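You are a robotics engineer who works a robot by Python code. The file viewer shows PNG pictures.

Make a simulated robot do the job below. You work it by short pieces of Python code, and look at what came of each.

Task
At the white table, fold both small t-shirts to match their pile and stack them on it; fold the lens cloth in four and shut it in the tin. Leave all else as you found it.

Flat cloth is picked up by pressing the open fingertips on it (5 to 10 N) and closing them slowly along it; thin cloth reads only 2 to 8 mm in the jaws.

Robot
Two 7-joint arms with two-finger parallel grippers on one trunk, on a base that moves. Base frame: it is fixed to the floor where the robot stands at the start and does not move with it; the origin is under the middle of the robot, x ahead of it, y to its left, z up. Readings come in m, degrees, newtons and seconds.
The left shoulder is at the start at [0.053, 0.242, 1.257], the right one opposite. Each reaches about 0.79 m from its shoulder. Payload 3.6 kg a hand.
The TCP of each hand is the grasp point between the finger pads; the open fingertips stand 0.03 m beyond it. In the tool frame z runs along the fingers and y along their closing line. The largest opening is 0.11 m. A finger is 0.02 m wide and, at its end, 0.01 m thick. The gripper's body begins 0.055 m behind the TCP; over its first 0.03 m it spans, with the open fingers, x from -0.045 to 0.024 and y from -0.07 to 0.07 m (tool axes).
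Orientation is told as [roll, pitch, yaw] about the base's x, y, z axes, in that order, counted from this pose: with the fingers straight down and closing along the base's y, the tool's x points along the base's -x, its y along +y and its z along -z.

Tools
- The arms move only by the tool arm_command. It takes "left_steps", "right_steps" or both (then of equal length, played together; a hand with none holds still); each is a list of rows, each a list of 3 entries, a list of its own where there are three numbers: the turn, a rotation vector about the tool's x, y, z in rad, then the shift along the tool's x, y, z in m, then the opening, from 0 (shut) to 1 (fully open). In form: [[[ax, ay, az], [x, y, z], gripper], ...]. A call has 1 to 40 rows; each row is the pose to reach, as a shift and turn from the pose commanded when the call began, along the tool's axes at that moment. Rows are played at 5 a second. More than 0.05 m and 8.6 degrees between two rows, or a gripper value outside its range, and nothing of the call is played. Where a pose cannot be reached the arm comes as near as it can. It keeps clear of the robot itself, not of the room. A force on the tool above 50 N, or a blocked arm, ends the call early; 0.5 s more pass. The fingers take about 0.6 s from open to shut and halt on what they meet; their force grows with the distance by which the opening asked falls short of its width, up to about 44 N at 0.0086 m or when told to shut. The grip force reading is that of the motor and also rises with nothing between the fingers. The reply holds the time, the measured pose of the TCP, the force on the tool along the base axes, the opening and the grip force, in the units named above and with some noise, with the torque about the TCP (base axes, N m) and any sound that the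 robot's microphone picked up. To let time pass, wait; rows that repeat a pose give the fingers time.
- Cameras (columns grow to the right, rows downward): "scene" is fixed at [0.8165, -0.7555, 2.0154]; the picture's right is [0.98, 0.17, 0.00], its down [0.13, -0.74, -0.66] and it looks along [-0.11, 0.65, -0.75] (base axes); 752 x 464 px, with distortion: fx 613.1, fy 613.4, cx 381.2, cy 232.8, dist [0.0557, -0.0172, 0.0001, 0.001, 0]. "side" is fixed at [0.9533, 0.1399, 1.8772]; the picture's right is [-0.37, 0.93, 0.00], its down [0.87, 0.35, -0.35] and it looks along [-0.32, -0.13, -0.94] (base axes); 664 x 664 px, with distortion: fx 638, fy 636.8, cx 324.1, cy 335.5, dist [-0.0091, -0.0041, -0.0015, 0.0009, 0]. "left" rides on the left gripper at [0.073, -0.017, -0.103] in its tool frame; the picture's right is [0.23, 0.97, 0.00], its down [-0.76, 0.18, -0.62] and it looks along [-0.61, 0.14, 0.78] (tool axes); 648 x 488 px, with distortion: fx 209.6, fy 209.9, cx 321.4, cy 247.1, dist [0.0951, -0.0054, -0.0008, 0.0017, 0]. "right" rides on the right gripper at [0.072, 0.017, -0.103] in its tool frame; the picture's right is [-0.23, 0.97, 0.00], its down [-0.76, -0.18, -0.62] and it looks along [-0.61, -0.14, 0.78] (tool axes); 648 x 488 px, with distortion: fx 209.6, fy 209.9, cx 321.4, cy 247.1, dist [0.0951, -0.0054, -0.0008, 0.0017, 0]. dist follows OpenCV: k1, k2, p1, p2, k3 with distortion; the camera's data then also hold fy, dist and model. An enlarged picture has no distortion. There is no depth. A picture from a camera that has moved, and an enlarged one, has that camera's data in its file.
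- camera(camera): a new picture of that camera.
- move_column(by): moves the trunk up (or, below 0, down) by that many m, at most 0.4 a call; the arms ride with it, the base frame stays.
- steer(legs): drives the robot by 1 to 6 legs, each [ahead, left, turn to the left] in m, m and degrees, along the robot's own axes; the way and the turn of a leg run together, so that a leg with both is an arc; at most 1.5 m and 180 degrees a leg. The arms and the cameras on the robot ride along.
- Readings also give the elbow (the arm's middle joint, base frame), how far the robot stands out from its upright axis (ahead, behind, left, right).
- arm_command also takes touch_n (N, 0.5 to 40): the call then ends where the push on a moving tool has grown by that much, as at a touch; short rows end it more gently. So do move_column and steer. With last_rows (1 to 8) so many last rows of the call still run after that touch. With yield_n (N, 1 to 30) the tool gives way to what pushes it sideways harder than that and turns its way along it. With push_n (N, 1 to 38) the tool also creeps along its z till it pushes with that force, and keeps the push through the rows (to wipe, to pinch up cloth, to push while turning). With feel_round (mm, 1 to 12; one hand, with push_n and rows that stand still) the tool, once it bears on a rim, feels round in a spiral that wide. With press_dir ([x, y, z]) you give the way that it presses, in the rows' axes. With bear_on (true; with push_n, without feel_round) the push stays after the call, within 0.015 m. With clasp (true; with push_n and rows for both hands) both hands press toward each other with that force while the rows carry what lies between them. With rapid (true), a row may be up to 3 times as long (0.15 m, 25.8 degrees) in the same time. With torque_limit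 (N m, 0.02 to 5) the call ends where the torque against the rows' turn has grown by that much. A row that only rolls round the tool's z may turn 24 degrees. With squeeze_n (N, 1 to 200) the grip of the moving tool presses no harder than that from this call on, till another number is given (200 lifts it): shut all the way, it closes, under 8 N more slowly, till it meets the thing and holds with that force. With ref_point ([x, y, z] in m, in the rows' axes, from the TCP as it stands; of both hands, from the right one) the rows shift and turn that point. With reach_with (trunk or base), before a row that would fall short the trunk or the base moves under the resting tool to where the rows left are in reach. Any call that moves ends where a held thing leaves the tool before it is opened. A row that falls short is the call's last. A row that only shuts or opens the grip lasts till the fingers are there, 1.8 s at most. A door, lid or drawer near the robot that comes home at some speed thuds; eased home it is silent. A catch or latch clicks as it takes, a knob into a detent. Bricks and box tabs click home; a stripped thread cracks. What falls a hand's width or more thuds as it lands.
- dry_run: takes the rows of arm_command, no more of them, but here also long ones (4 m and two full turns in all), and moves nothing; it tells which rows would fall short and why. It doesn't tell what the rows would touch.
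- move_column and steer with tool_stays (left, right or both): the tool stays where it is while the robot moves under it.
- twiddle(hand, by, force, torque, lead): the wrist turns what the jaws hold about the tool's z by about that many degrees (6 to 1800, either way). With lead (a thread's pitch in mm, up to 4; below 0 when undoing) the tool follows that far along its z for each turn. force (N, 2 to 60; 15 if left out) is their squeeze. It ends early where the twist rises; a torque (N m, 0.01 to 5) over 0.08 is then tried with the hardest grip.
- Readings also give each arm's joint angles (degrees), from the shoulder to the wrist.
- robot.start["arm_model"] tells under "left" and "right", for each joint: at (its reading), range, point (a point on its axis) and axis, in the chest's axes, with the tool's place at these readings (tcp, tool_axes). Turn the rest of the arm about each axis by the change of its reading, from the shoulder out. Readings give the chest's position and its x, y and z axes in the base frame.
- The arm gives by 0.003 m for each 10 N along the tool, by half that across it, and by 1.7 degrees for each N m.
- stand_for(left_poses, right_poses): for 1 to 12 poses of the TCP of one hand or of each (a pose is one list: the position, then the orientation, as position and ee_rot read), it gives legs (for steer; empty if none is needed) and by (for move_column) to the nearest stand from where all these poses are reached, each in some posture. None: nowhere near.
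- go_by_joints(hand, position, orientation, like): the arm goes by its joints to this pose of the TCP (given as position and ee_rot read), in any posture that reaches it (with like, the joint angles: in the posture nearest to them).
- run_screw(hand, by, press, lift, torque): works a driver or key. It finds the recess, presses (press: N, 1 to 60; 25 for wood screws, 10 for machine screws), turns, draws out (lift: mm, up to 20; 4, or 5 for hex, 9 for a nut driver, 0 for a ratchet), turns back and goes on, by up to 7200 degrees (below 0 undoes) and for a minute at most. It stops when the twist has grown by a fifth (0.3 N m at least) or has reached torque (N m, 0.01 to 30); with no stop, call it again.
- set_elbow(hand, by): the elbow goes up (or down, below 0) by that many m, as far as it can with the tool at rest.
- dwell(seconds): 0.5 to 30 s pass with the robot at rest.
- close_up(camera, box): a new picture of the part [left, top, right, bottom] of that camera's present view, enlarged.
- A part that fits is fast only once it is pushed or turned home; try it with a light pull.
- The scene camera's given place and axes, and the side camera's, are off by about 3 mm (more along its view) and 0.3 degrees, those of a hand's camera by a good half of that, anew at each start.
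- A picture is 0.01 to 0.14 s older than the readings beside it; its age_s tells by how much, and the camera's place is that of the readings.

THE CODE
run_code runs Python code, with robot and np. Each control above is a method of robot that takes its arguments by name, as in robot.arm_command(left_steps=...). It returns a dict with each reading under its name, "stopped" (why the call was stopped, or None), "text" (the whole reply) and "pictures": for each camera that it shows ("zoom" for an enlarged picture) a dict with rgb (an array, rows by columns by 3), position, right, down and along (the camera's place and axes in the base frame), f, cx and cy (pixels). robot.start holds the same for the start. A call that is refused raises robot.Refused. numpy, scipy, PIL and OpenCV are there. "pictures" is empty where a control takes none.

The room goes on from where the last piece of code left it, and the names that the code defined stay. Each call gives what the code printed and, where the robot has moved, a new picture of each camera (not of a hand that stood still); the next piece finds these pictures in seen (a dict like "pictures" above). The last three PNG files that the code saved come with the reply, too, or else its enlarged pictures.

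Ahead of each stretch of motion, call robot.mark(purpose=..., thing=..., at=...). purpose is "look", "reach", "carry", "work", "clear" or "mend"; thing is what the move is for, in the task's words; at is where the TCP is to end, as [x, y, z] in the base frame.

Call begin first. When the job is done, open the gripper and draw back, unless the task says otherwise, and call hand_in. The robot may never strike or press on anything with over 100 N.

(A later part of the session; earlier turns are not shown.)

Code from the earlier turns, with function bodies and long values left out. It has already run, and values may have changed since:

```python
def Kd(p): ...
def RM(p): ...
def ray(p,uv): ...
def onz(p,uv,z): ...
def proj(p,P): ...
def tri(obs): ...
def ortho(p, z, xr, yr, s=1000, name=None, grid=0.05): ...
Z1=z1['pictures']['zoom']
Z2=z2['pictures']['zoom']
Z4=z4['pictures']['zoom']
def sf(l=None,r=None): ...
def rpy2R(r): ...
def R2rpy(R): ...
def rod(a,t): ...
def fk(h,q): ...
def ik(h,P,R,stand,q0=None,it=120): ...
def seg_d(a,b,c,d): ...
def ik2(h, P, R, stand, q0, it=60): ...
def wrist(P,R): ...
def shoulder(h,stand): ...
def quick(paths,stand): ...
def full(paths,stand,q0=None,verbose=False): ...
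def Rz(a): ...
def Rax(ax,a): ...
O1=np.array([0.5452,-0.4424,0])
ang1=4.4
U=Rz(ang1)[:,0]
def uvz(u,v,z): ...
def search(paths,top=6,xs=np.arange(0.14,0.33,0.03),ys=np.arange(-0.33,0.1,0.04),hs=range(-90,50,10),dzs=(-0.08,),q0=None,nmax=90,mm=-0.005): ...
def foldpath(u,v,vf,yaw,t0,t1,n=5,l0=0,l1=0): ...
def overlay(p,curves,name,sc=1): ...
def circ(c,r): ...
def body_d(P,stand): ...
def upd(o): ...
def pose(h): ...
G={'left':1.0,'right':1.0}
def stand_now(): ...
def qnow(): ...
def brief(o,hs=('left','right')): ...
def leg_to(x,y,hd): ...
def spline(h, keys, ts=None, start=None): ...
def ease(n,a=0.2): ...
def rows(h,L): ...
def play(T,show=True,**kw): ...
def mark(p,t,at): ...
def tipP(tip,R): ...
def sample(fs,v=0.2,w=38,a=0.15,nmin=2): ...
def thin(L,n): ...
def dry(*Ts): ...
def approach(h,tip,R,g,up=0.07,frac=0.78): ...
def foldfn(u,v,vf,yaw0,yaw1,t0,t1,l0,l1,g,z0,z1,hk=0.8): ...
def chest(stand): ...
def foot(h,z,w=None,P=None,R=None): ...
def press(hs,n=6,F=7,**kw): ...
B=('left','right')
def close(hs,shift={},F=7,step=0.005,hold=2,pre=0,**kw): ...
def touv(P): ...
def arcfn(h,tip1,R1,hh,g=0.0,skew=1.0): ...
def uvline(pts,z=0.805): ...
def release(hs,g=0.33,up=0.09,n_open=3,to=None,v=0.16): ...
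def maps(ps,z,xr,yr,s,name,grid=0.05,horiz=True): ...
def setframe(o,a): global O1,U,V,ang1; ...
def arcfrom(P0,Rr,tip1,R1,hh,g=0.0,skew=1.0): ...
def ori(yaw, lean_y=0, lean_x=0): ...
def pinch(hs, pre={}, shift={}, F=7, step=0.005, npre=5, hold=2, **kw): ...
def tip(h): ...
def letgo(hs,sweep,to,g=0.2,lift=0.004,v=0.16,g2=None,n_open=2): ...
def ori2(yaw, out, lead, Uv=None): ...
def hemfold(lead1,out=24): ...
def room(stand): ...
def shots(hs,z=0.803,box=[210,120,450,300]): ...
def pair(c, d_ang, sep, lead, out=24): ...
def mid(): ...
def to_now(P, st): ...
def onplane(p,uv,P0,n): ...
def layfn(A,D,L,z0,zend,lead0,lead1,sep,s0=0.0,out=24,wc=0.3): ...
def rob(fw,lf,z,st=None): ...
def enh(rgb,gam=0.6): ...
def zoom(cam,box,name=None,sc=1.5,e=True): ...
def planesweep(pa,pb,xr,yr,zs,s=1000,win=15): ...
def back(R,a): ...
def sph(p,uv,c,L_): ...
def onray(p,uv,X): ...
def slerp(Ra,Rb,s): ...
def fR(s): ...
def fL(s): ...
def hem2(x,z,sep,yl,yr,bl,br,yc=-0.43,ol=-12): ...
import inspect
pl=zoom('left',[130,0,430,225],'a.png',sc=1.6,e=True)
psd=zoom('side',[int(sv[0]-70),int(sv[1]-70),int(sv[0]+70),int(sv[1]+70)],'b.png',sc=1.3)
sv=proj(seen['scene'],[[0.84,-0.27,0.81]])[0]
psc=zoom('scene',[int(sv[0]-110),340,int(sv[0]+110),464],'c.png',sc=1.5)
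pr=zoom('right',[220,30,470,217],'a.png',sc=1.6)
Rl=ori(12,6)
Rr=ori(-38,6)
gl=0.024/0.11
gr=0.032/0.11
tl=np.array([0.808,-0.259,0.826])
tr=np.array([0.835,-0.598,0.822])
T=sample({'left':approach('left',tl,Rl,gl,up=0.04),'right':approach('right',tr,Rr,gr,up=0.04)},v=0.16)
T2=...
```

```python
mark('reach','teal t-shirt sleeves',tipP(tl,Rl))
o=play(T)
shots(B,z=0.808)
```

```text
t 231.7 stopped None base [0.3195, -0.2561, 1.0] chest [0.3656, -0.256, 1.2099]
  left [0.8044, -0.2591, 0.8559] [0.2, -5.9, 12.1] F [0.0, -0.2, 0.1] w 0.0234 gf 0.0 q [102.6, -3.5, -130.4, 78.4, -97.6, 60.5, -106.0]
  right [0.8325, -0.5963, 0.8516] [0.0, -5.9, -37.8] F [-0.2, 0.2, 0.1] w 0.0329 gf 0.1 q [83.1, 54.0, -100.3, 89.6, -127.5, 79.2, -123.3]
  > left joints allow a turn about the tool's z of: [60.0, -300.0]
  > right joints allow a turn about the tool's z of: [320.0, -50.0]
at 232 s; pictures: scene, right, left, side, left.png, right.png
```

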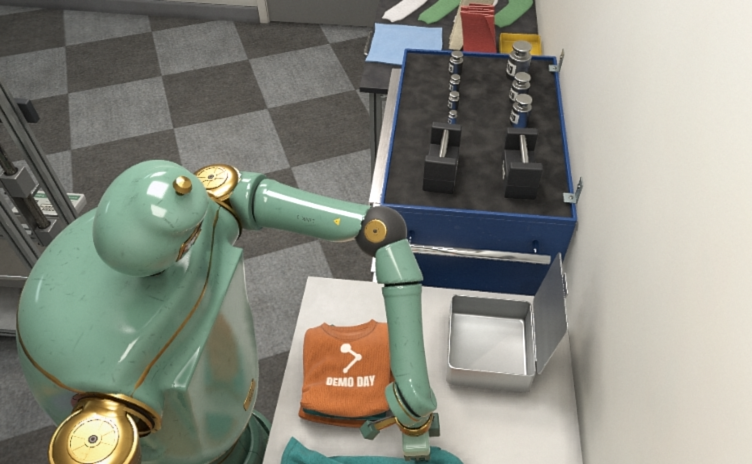

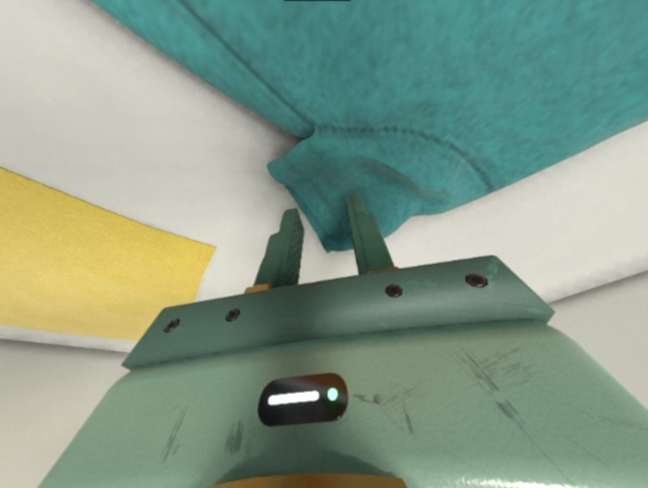

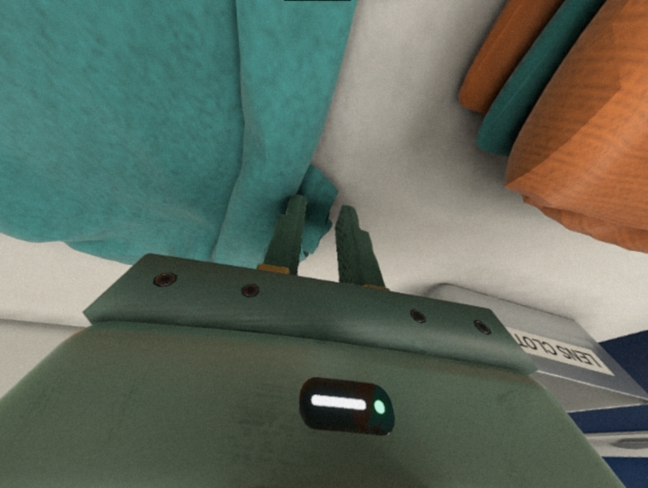

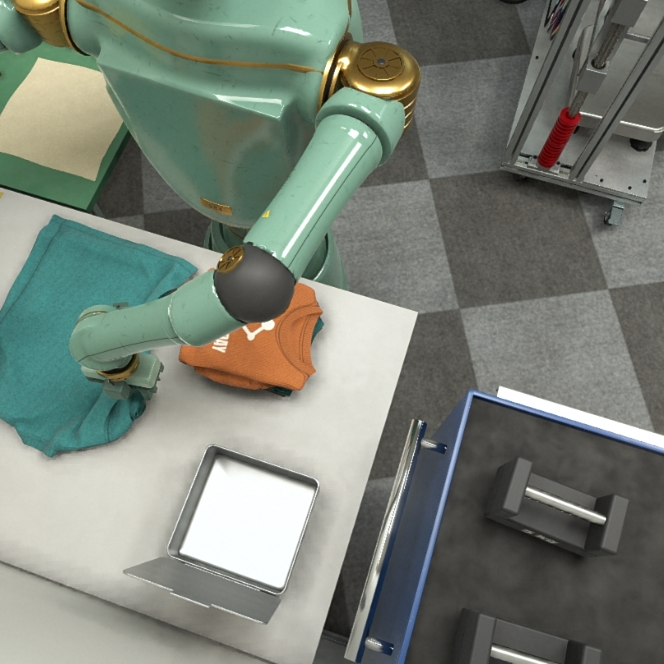

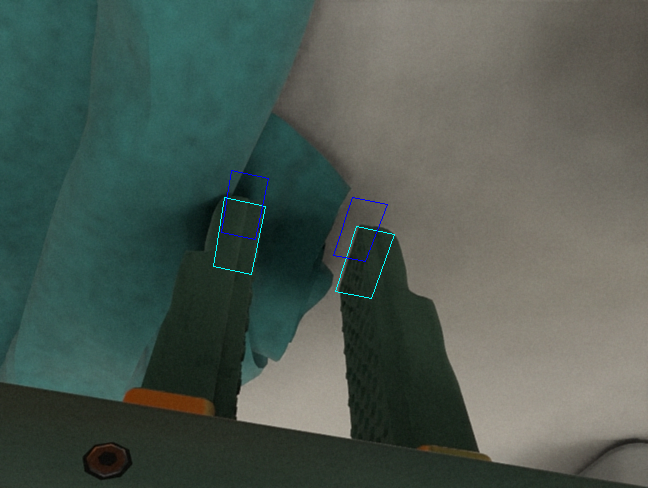

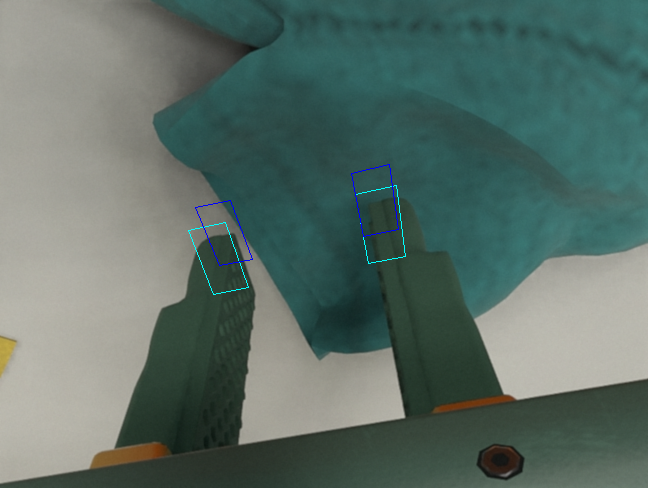

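```python
yl=Rz(12)[:,1];yr=Rz(-38)[:,1]
mark('work','teal t-shirt sleeves',tipP([0.808,-0.262,0.803],Rl))
o=pinch(B,pre={'left':0.002*yl+[0.002,0,0],'right':0.008*yr},shift={'left':-0.008*yl,'right':0.010*yr},F=7,npre=8)
shots(B,z=None) if False else None
for h in B: zoom(h,[210,120,450,300],h+'.png',sc=1,e=False)
```

```text
t 235.2 stopped None base [0.3195, -0.2561, 1.0] chest [0.3647, -0.2556, 1.2101]
  left [0.8089, -0.2641, 0.8391] [-0.1, -6.3, 12.3] F [-0.2, 1.5, 7.1] w 0.0031 gf 35.3 q [99.7, -5.1, -131.0, 74.4, -98.0, 59.7, -106.8]
  right [0.8452, -0.5831, 0.8323] [0.0, -5.8, -37.7] F [-1.6, -1.0, 6.1] w 0.004 gf 10.2 q [80.9, 49.5, -100.0, 84.2, -127.0, 77.3, -123.1]
  > left joints allow a turn about the tool's z of: [60.0, -310.0]
  > right joints allow a turn about the tool's z of: [320.0, -50.0]
at 235 s; pictures: scene, right, left, side, left.png, right.png
```

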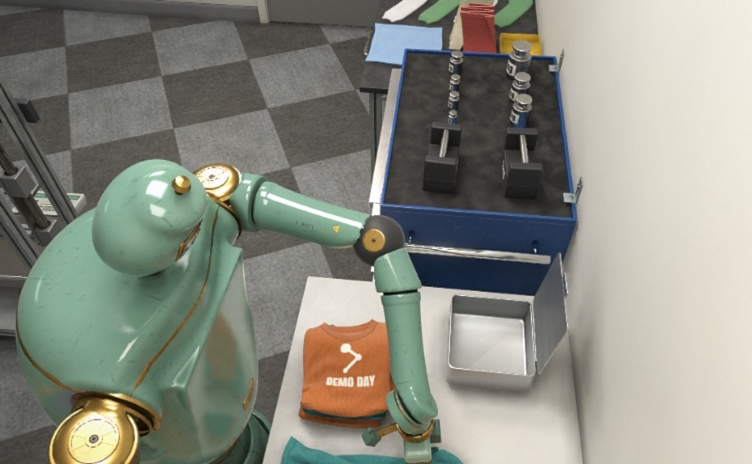

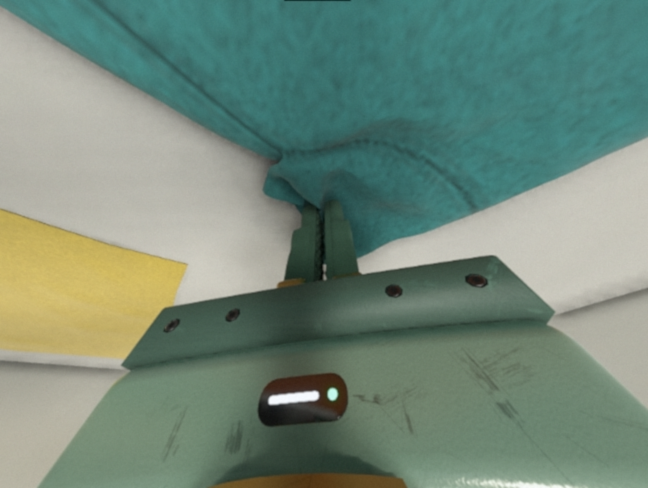

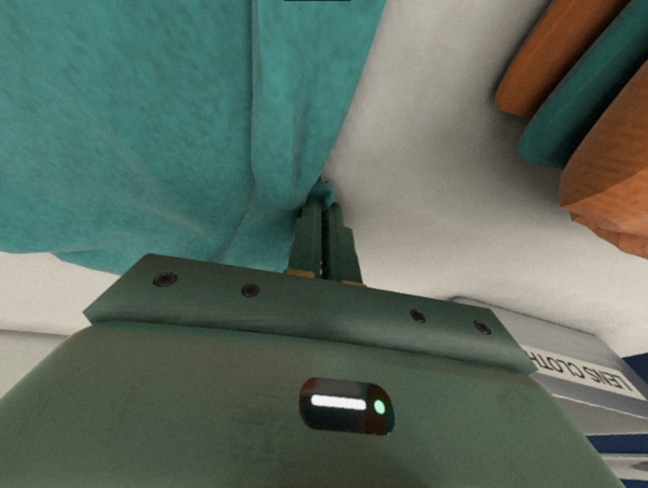

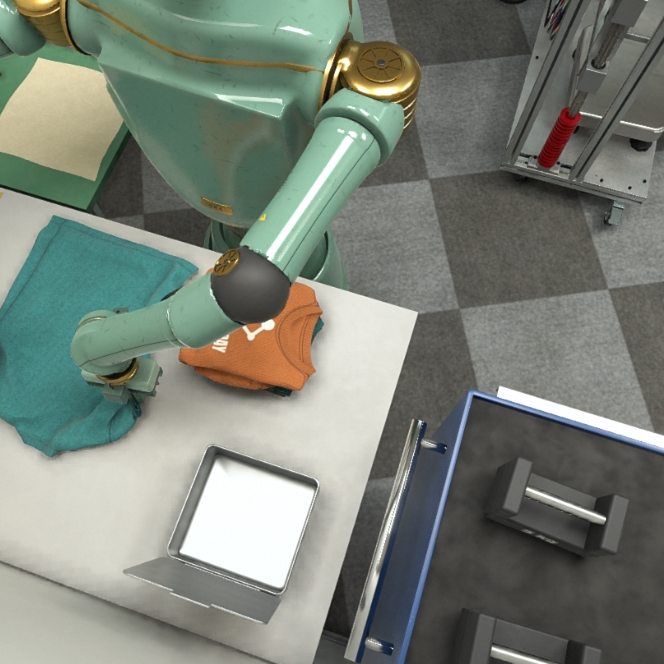

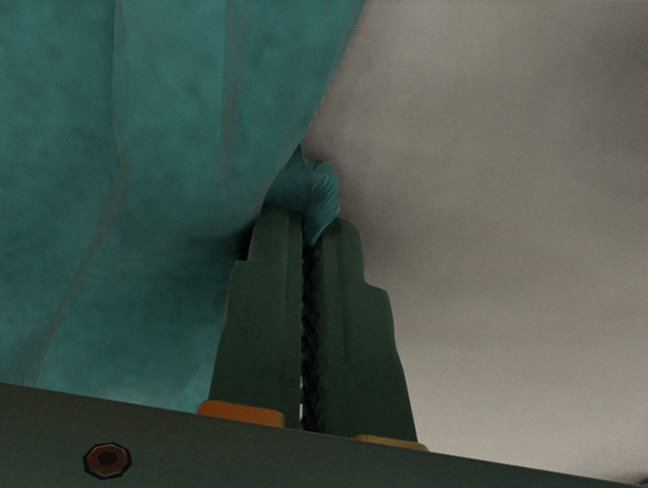

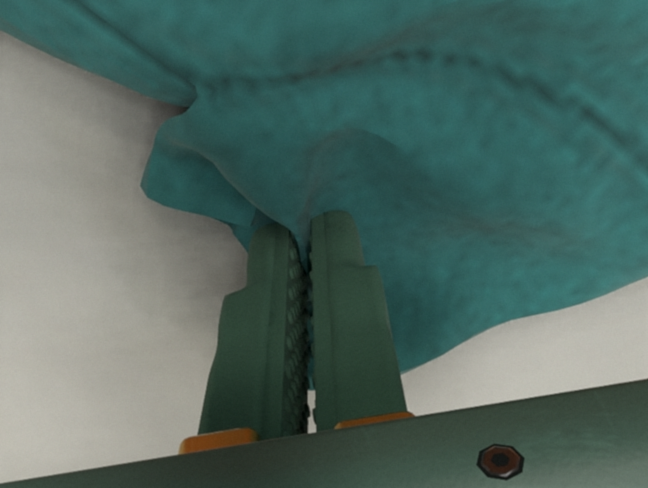

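```python
Rl=pose('left')[1];Rr=pose('right')[1]
a=tip('left');b=tip('right')
tl=np.array([0.822,-0.228,0.83]);tr=np.array([0.848,-0.615,0.826])
fs={'left':spline('left',[(tipP(a+[0.002,0.006,0.014],Rl),Rl,0),(tipP(tl,Rl),Rl,0)],[0.35,1]),
    'right':spline('right',[(tipP(b+[0,-0.005,0.014],Rr),Rr,0),(tipP(tr,Rr),Rr,0)],[0.35,1])}
T=sample(fs,v=0.05)
for h in B:T[h]+= [T[h][-1]]*2
mark('work','teal t-shirt',tipP(tl,Rl))
o=play(T)
```

```text
t 237.0 stopped None base [0.3195, -0.2561, 1.0] chest [0.3658, -0.2559, 1.2096]
  left [0.8196, -0.2289, 0.8568] [0.0, -6.0, 12.2] F [0.0, -0.5, 0.1] w 0.0031 gf 35.4 q [102.9, 0.7, -131.0, 79.2, -97.4, 59.5, -109.2]
  right [0.8457, -0.6128, 0.8535] [0.0, -5.8, -37.8] F [-0.1, 0.2, 0.0] w 0.004 gf 9.8 q [83.3, 53.6, -99.9, 85.0, -125.2, 78.7, -127.8]
  > left joints allow a turn about the tool's z of: [60.0, -310.0]
  > right joints allow a turn about the tool's z of: [320.0, -50.0]
at 237 s; pictures: scene, right, left, side
```

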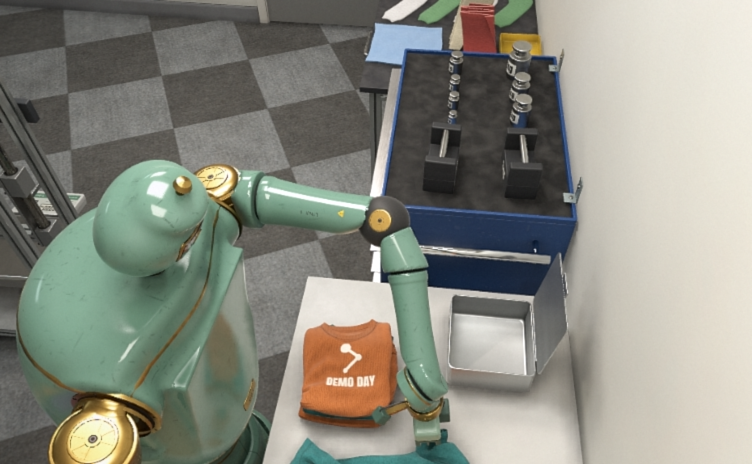

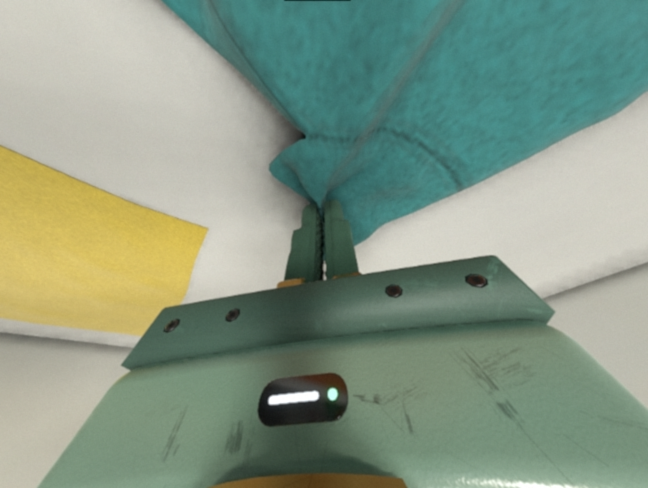

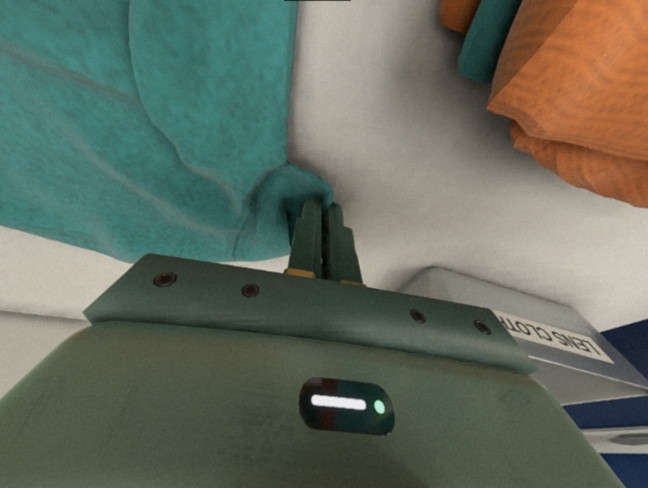

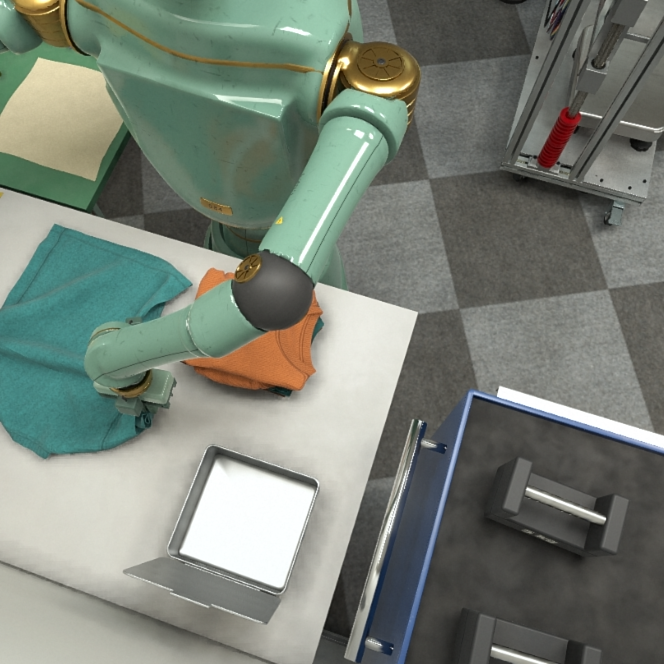

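```python
psd=zoom('side',[0,200,270,470],'z.png',sc=1.5,e=True)
pl=zoom('left',[100,0,460,270],'a.png',sc=1.5)
maps([psd,seen['left'],seen['right']],0.81,(0.50,1.02),(-0.70,-0.15),1000,'m.png')
```

```text
at 239 s; pictures: z.png, a.png, m.png
```

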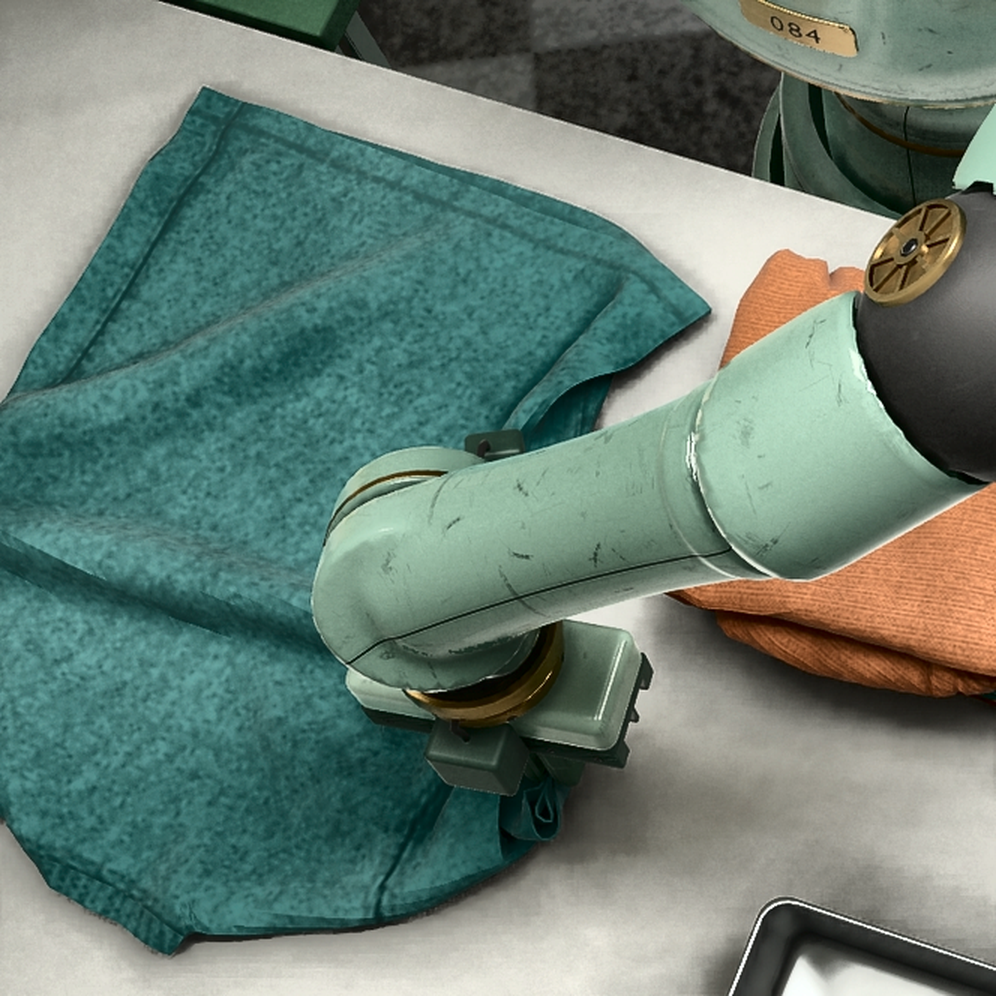

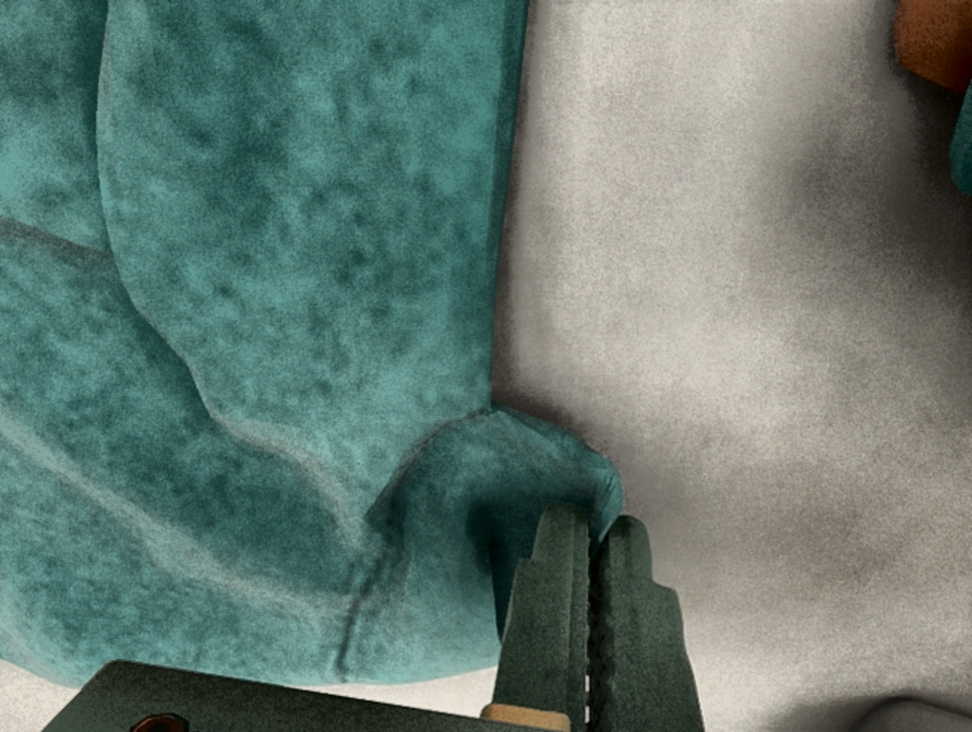

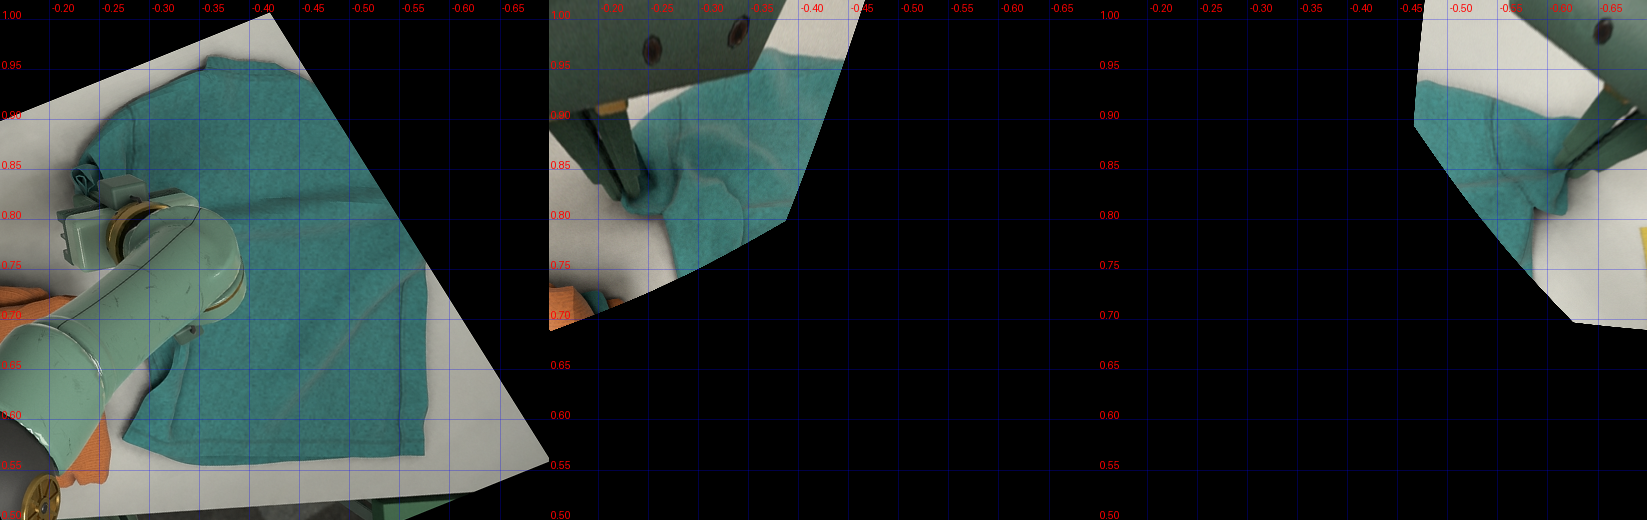

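```python
import time
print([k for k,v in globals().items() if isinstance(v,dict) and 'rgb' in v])
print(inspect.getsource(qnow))
setframe((0.557,-0.441),4.0)
def foldp(u,v,yaw,ly,lead,hh,n=4,v1=None):
    R=ori(yaw,ly);R1=Rax(U,lead*np.sign(v))@R
    f=arcfrom(tipP(uvz(u,v,0.803),R),R,uvz(u,(np.sign(v)*0.176-v) if v1 is None else v1,0.825),R1,hh)
    return [f(s)[:2] for s in np.linspace(0,1,n)]
t=time.time()
for yl_,lyl,yr_,lyr in [(12,8,4,0),(12,8,-20,0)]:
    paths={'left':foldp(0.33,0.175,yl_,lyl,30,0.06),'right':foldp(0.075,0.135,yr_,lyr,25,0.025)}
    print(yl_,yr_,'now',quick(paths,stand_now()),full(paths,stand_now(),qnow()))
    for st in [(0.294,-0.209,-40,-0.05),(0.305,-0.23,-30,-0.05),(0.31,-0.24,-20,-0.05)]:
        print(st,round(quick(paths,st),3),full(paths,st,qnow()))
print(time.time()-t)
```

```text
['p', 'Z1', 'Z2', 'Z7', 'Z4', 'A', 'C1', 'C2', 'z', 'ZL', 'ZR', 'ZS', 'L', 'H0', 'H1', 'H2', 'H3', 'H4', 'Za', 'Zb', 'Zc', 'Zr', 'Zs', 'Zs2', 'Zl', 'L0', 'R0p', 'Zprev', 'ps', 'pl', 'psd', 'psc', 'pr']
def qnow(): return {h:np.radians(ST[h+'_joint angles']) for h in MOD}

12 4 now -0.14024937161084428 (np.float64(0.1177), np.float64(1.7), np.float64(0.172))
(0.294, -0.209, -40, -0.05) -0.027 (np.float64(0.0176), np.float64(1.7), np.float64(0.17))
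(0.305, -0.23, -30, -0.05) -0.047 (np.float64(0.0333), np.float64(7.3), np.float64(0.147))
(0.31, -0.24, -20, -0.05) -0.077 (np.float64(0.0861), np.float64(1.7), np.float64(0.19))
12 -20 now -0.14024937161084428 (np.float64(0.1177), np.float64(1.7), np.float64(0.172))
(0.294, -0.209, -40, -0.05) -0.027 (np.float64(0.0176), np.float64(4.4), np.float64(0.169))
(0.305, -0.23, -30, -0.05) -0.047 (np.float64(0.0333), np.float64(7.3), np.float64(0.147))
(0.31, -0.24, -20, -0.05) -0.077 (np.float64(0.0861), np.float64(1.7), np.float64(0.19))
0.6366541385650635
at 239 s; pictures: none, as the robot has not moved
```

```python
for lyl,lead in [(20,25),(25,20)]:
    paths={'left':foldp(0.33,0.175,12,lyl,lead,0.06),'right':foldp(0.075,0.135,4,0,25,0.025)}
    print(lyl,lead)
    o=search(paths,top=4,xs=np.arange(0.27,0.35,0.015),ys=np.arange(-0.30,-0.15,0.02),hs=range(-50,-10,5),dzs=(-0.05,-0.1),q0=qnow(),nmax=25,mm=-0.02)
maps([Z1,Z2,Z4],0.805,(0.48,1.05),(-0.72,-0.12),800,'m.png')
```

```text
20 25
357 candidates
-0.001 0.044 [  0.27  -0.24 -40.    -0.1 ] (0.0001, 1.7, 0.171)
-0.017 0.039 [  0.29  -0.22 -45.    -0.1 ] (0.0032, 1.7, 0.18)
-0.021 0.041 [  0.3  -0.2 -45.   -0.1] (0.0041, 1.7, 0.181)
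-0.03 0.043 [  0.32  -0.18 -45.    -0.1 ] (0.0058, 1.7, 0.181)
25 20
426 candidates
0.005 0.048 [  0.3  -0.2 -40.   -0.1] (0.0001, 4.2, 0.162)
0.005 0.047 [  0.29  -0.22 -40.    -0.1 ] (0.0001, 4.0, 0.161)
-0.0 0.051 [  0.27  -0.22 -40.    -0.1 ] (0.0001, 2.0, 0.159)
-0.001 0.047 [  0.27  -0.24 -40.    -0.1 ] (0.0001, 1.7, 0.161)
at 239 s; pictures: m.png
```

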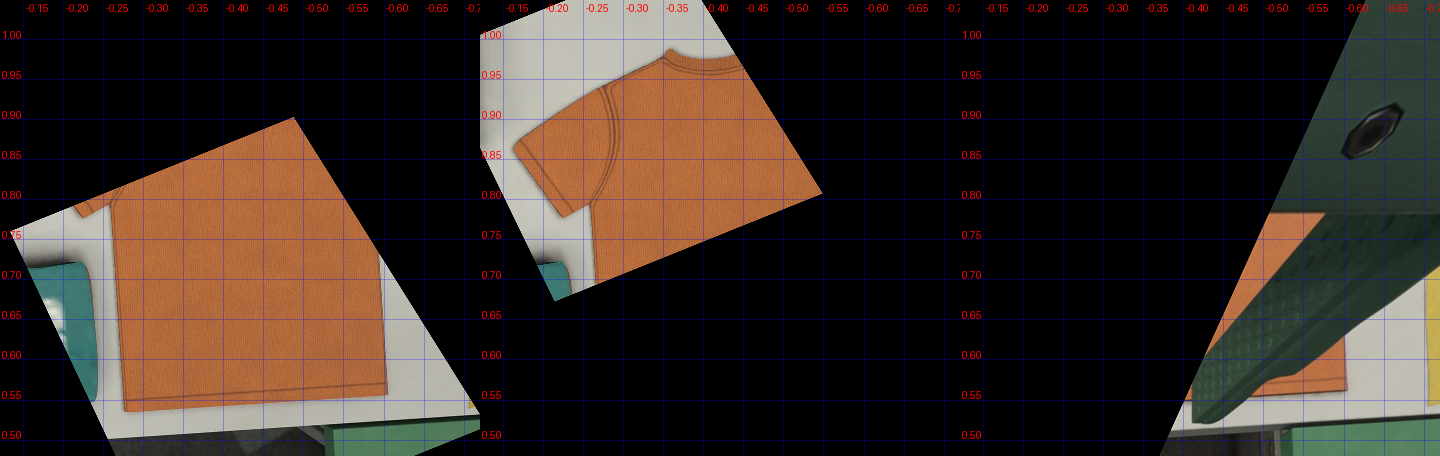

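```python
print(touv(tip('left')),touv(tip('right')))
P,R=pose('left');ul,vl=touv(tip('left'))
def lp(lb,lead,n=4):
    R1=Rax(U,lead)@ori(12,lb)
    f=arcfrom(P,R,uvz(ul,0.176-vl,0.83),R1,0.07);return [f(s)[:2] for s in np.linspace(0,1,n)]
for lb,lead,yr_,lyr in [(14,30,4,0),(14,30,4,-10),(14,30,-15,0)]:
    paths={'left':lp(lb,lead),'right':foldp(0.075,0.135,yr_,lyr,25,0.025)}
    print(lb,lead,yr_,lyr)
    o=search(paths,top=4,xs=np.arange(0.27,0.35,0.015),ys=np.arange(-0.30,-0.15,0.02),hs=range(-50,-10,5),dzs=(-0.05,),q0=qnow(),nmax=30,mm=-0.02)
```

```text
[0.2799 0.1937] [ 0.2783 -0.1935]
14 30 4 0
132 candidates
0.003 0.024 [  0.32  -0.24 -40.    -0.05] (0.0001, 3.2, 0.147)
-0.001 0.024 [  0.3   -0.26 -40.    -0.05] (0.0001, 1.7, 0.147)
-0.002 0.028 [  0.29  -0.26 -40.    -0.05] (0.0003, 1.7, 0.142)
-0.01 0.027 [  0.3   -0.24 -45.    -0.05] (0.0019, 1.7, 0.153)
14 30 4 -10
132 candidates
-0.008 0.029 [  0.32  -0.28 -35.    -0.05] (0.0002, 1.7, 0.113)
-0.029 0.029 [  0.33  -0.24 -40.    -0.05] (0.0056, 1.7, 0.12)
-0.029 0.031 [  0.3   -0.28 -35.    -0.05] (0.0032, 1.7, 0.107)
-0.03 0.03 [  0.32  -0.26 -40.    -0.05] (0.0059, 1.7, 0.121)
14 30 -15 0
131 candidates
0.006 0.022 [  0.33  -0.18 -50.    -0.05] (0.0001, 4.6, 0.152)
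0.001 0.02 [  0.3   -0.24 -40.    -0.05] (0.0002, 2.8, 0.141)
-0.001 0.028 [  0.3   -0.2  -50.    -0.05] (0.0001, 1.7, 0.149)
-0.001 0.024 [  0.3   -0.22 -45.    -0.05] (0.0001, 1.7, 0.145)
at 239 s; pictures: none, as the robot has not moved
```

```python
P,R=pose('right');b=tip('right')
Ph=tipP([0.635,-0.385,0.93],ori(-15,0))
P1=tipP(b+[0.001,-0.004,-0.014],R)
T={'right':[(P+(P1-P)*0.5,R,0),(P1,R,0.1),(P1,R,0.2),(P1,R,0.2)]}
G0=G['right'];G['right']=0.2
f=spline('right',[(P1+[-0.004,-0.006,0.03],R,0.2),(tipP([0.78,-0.56,0.92],ori(-32,4)),ori(-32,4),0.25),(Ph,ori(-15,0),0.3)],[0.2,0.5,1],start=(P1,R));G['right']=G0
T['right']+=sample({'right':f},v=0.2)['right']
o=dry(T)
if 'every row' in o['text']:
    mark('reach','teal t-shirt hem',Ph)
    o=play(T)
    stF=(0.311,-0.235,-40)
    o=upd(robot.steer(legs=[leg_to(*stF)],tool_stays='both'));brief(o,B)
```

```text
dry [15] : every row is in reach
t 242.2 stopped None base [0.3195, -0.2561, 1.0] chest [0.3657, -0.2559, 1.2096]
  right [0.6337, -0.3851, 0.9589] [-0.1, -0.3, -14.9] F [0.1, -0.1, 0.1] w 0.0311 gf 0.1 q [92.2, 40.1, -98.4, 137.1, -133.6, 102.8, -98.4]
  > right joints allow a turn about the tool's z of: [300.0, -90.0]
t 248.4 stopped None base [0.309, -0.2365, -39.9] chest [0.3467, -0.2658, 1.2093]
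  left [0.8195, -0.2287, 0.8566] [0.3, -5.7, 12.2] F [0.0, -0.4, 0.0] w 0.0031 gf 35.5 q [114.8, 56.3, -146.4, 118.8, -125.9, 60.7, -77.5]
  right [0.6353, -0.385, 0.9583] [0.1, -0.3, -15.1] F [-0.3, -0.3, 0.4] w 0.0311 gf 0.1 q [95.3, -3.9, -98.7, 97.9, -123.5, 98.1, -132.5]
at 248 s; pictures: scene, right, side
```

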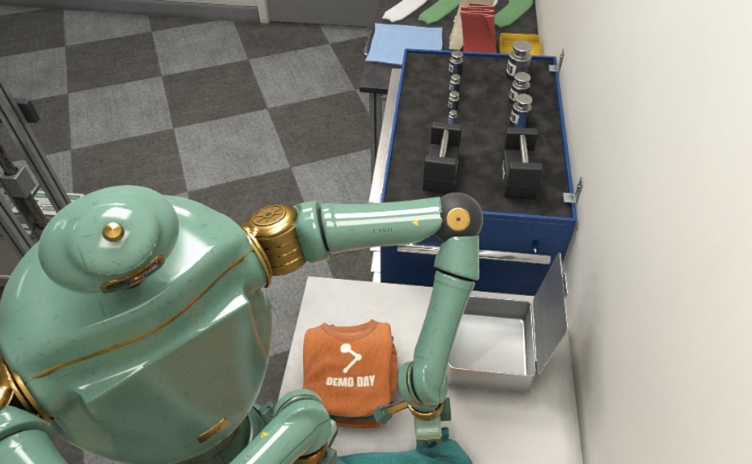

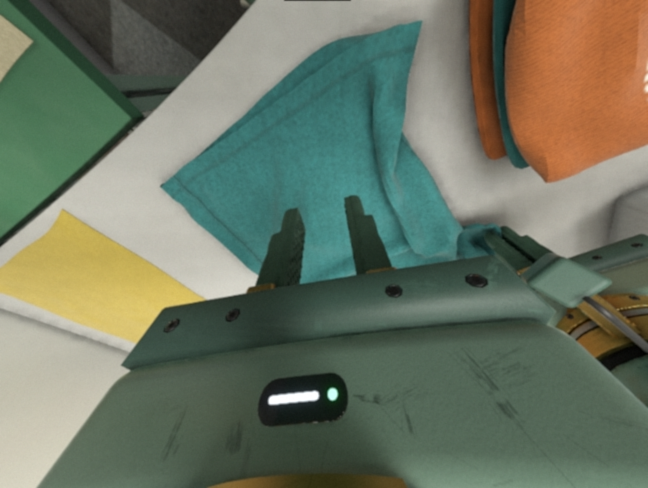

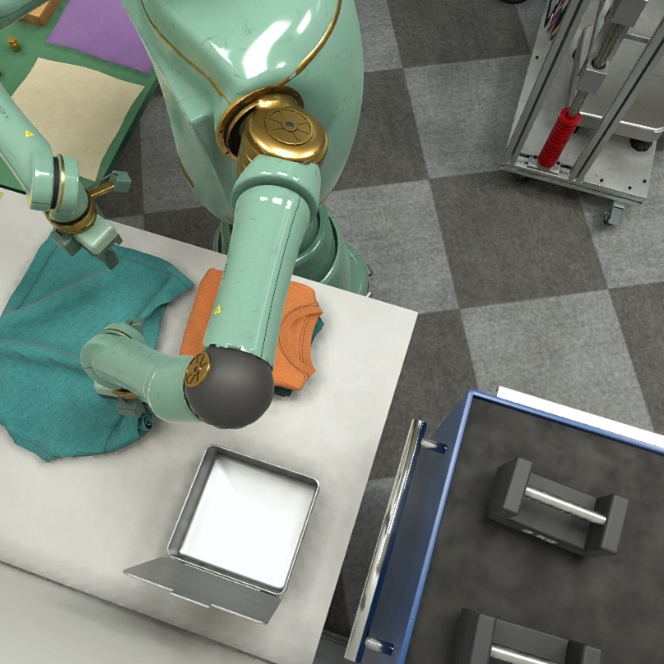

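```python
psd=zoom('side',[90,235,220,365],'z.png',sc=1.4,e=True)
pr=zoom('right',[240,0,560,240],'a.png',sc=1.6)
maps([psd,pr],0.81,(0.53,0.82),(-0.45,-0.22),2400,'m.png')
```

```text
at 248 s; pictures: z.png, a.png, m.png
```

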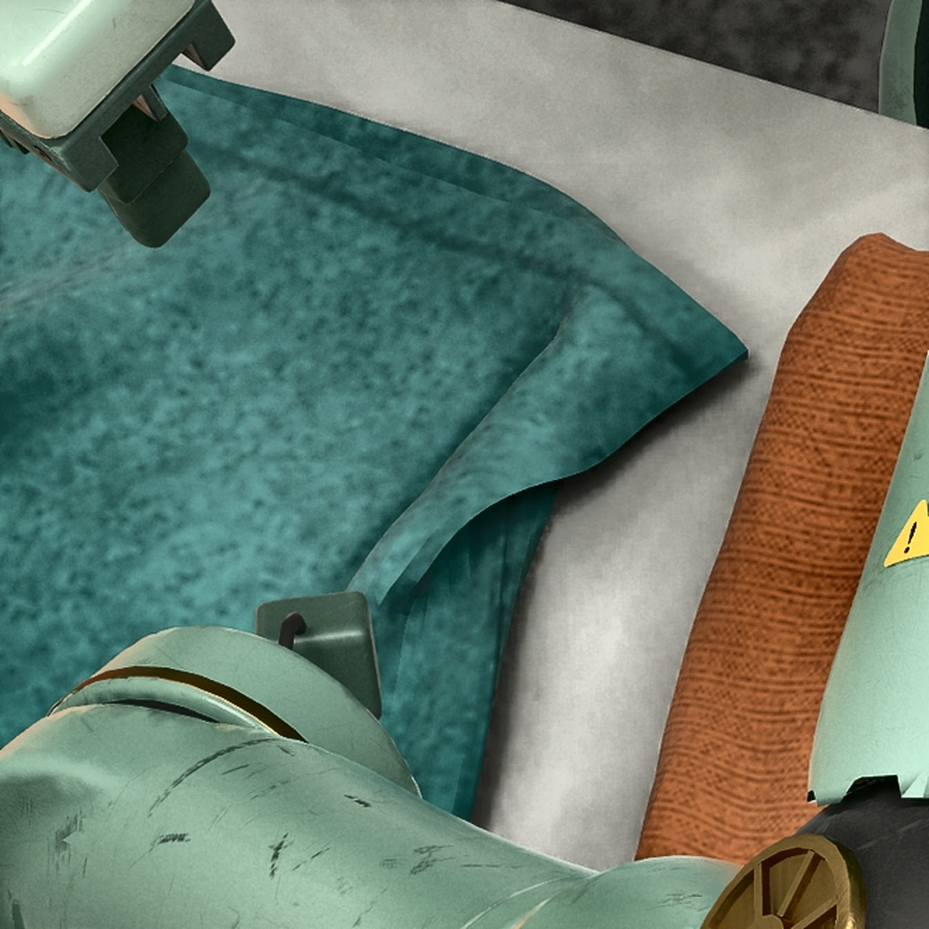

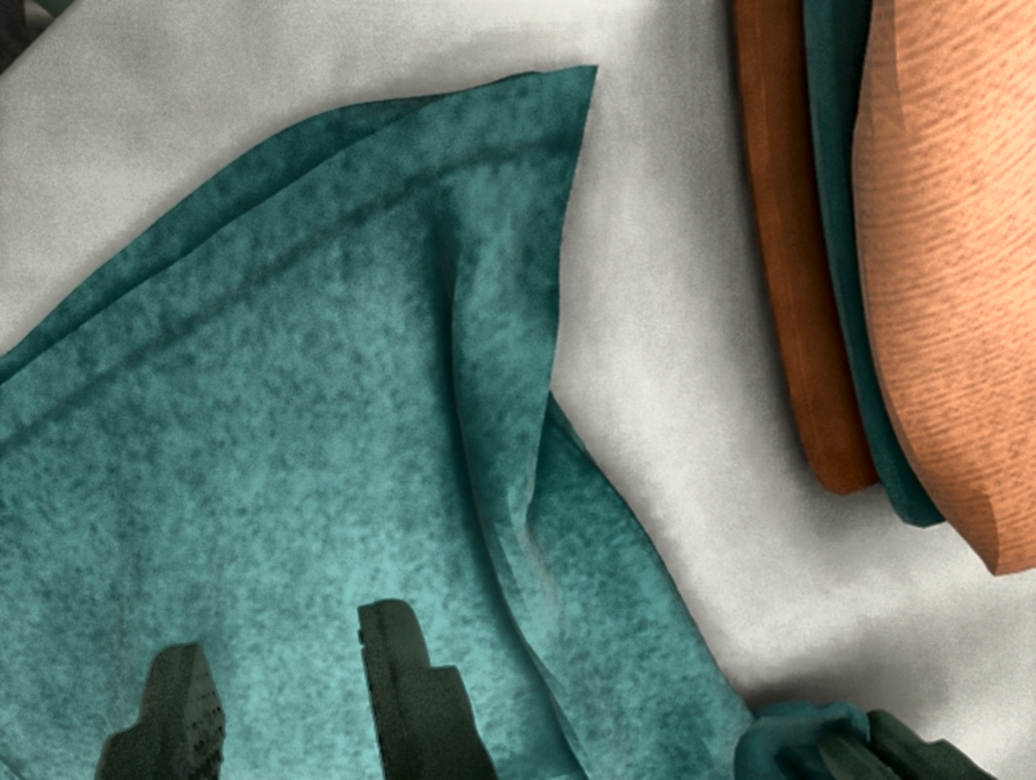

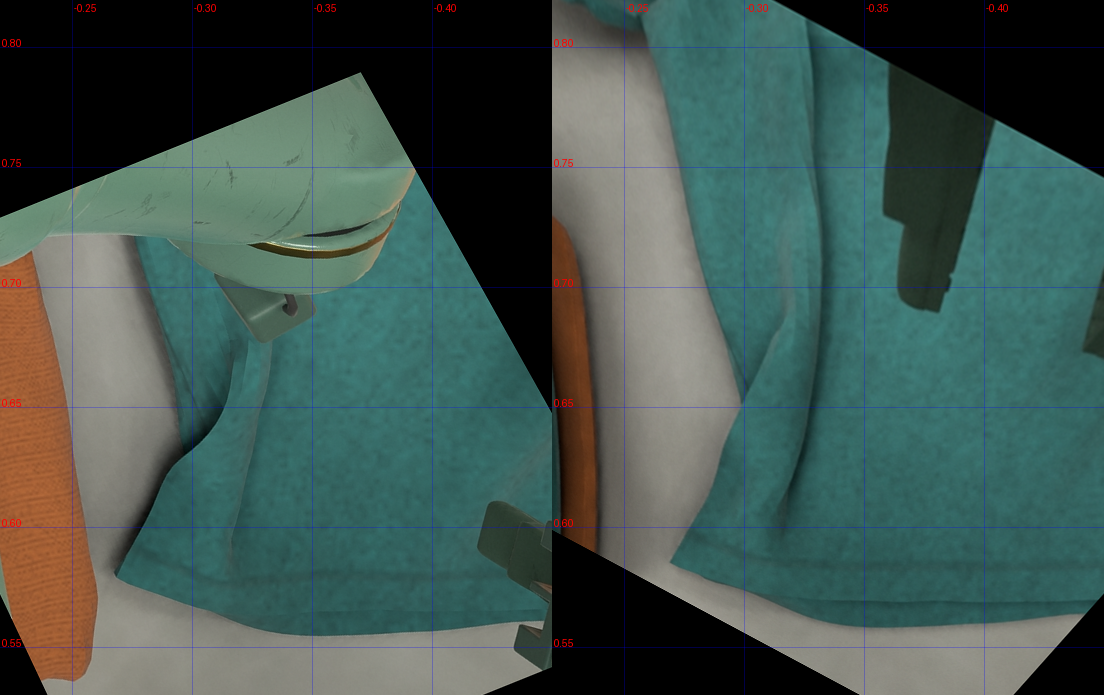

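```python
Pl,Rl=pose('left');ul,vl=touv(tip('left'))
def planL(x,y,yaw,ly,lb,leadl,leadr,v1r,vl1):
    Rr=ori(yaw,ly);t0=np.array([x,y,0.804]);ur,vr=touv(t0)
    fl=arcfrom(Pl,Rl,uvz(ul,vl1,0.832),Rax(U,leadl)@ori(12,lb),0.065)
    fr=arcfrom(tipP(t0,Rr),Rr,uvz(ur,v1r,0.825),Rax(U,leadr)@Rr,0.05)
    return Rr,fl,fr
for yaw,ly,lb in [(4,10,10),(-5,12,12),(4,14,8)]:
    Rr,fl,fr=planL(0.658,-0.308,yaw,ly,lb,30,28,0.02,-0.012)
    T={'left':[(Pl,Rl,0)]*2+[fl(s) for s in np.linspace(0.1,1,10)],'right':[(tipP([0.658,-0.308,0.86],Rr),Rr,0.2),(tipP([0.658,-0.308,0.804],Rr),Rr,0.2)]+[fr(s) for s in np.linspace(0.1,1,10)]}
    o=dry(T)
    print(full({h:[x[:2] for x in T[h][1::3]] for h in B},stand_now(),qnow()))
```

```text
dry [12] : every row is in reach
(np.float64(0.0001), np.float64(4.2), np.float64(0.171))
dry [12] : every row is in reach
(np.float64(0.0001), np.float64(3.8), np.float64(0.172))
dry [12] : every row is in reach
(np.float64(0.0001), np.float64(5.1), np.float64(0.182))
at 248 s; pictures: scene, side
```

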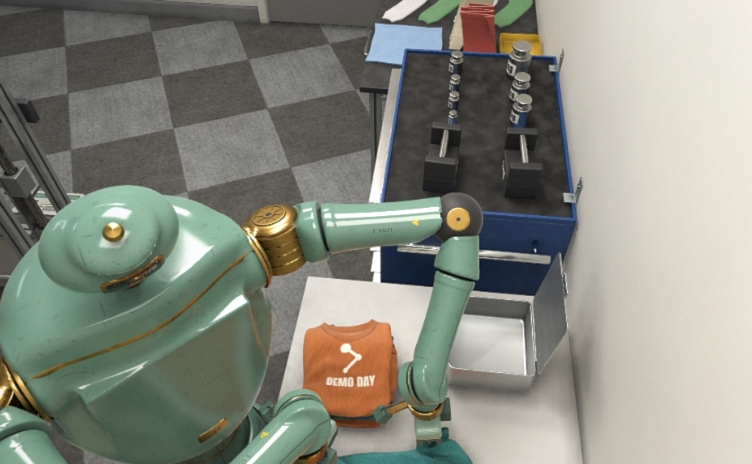

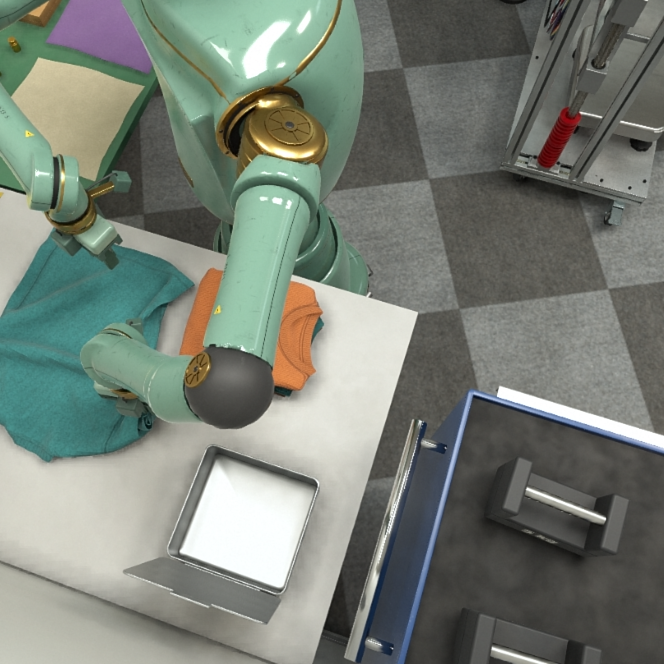

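```python
Rr=ori(4,13);tr=np.array([0.659,-0.300,0.828])
T=sample({'right':approach('right',tr,Rr,0.022/0.11,up=0.05)},v=0.16)
o=dry(T)
if 'every row' in o['text']:
    mark('reach','teal t-shirt side edge',tipP(tr,Rr))
    o=play(T);shots(['right'],z=0.806)
```

```text
dry [6] : every row is in reach
t 250.2 stopped None base [0.309, -0.2365, -39.9] chest [0.3466, -0.2654, 1.2098]
  right [0.6517, -0.2995, 0.8575] [-0.2, -13.1, 4.3] F [0.1, 0.0, -0.3] w 0.0211 gf 0.2 q [84.1, -16.8, -110.9, 90.8, -140.0, 82.0, -131.6]
  > right joints allow a turn about the tool's z of: [320.0, -50.0]
at 250 s; pictures: scene, right, side, right.png
```

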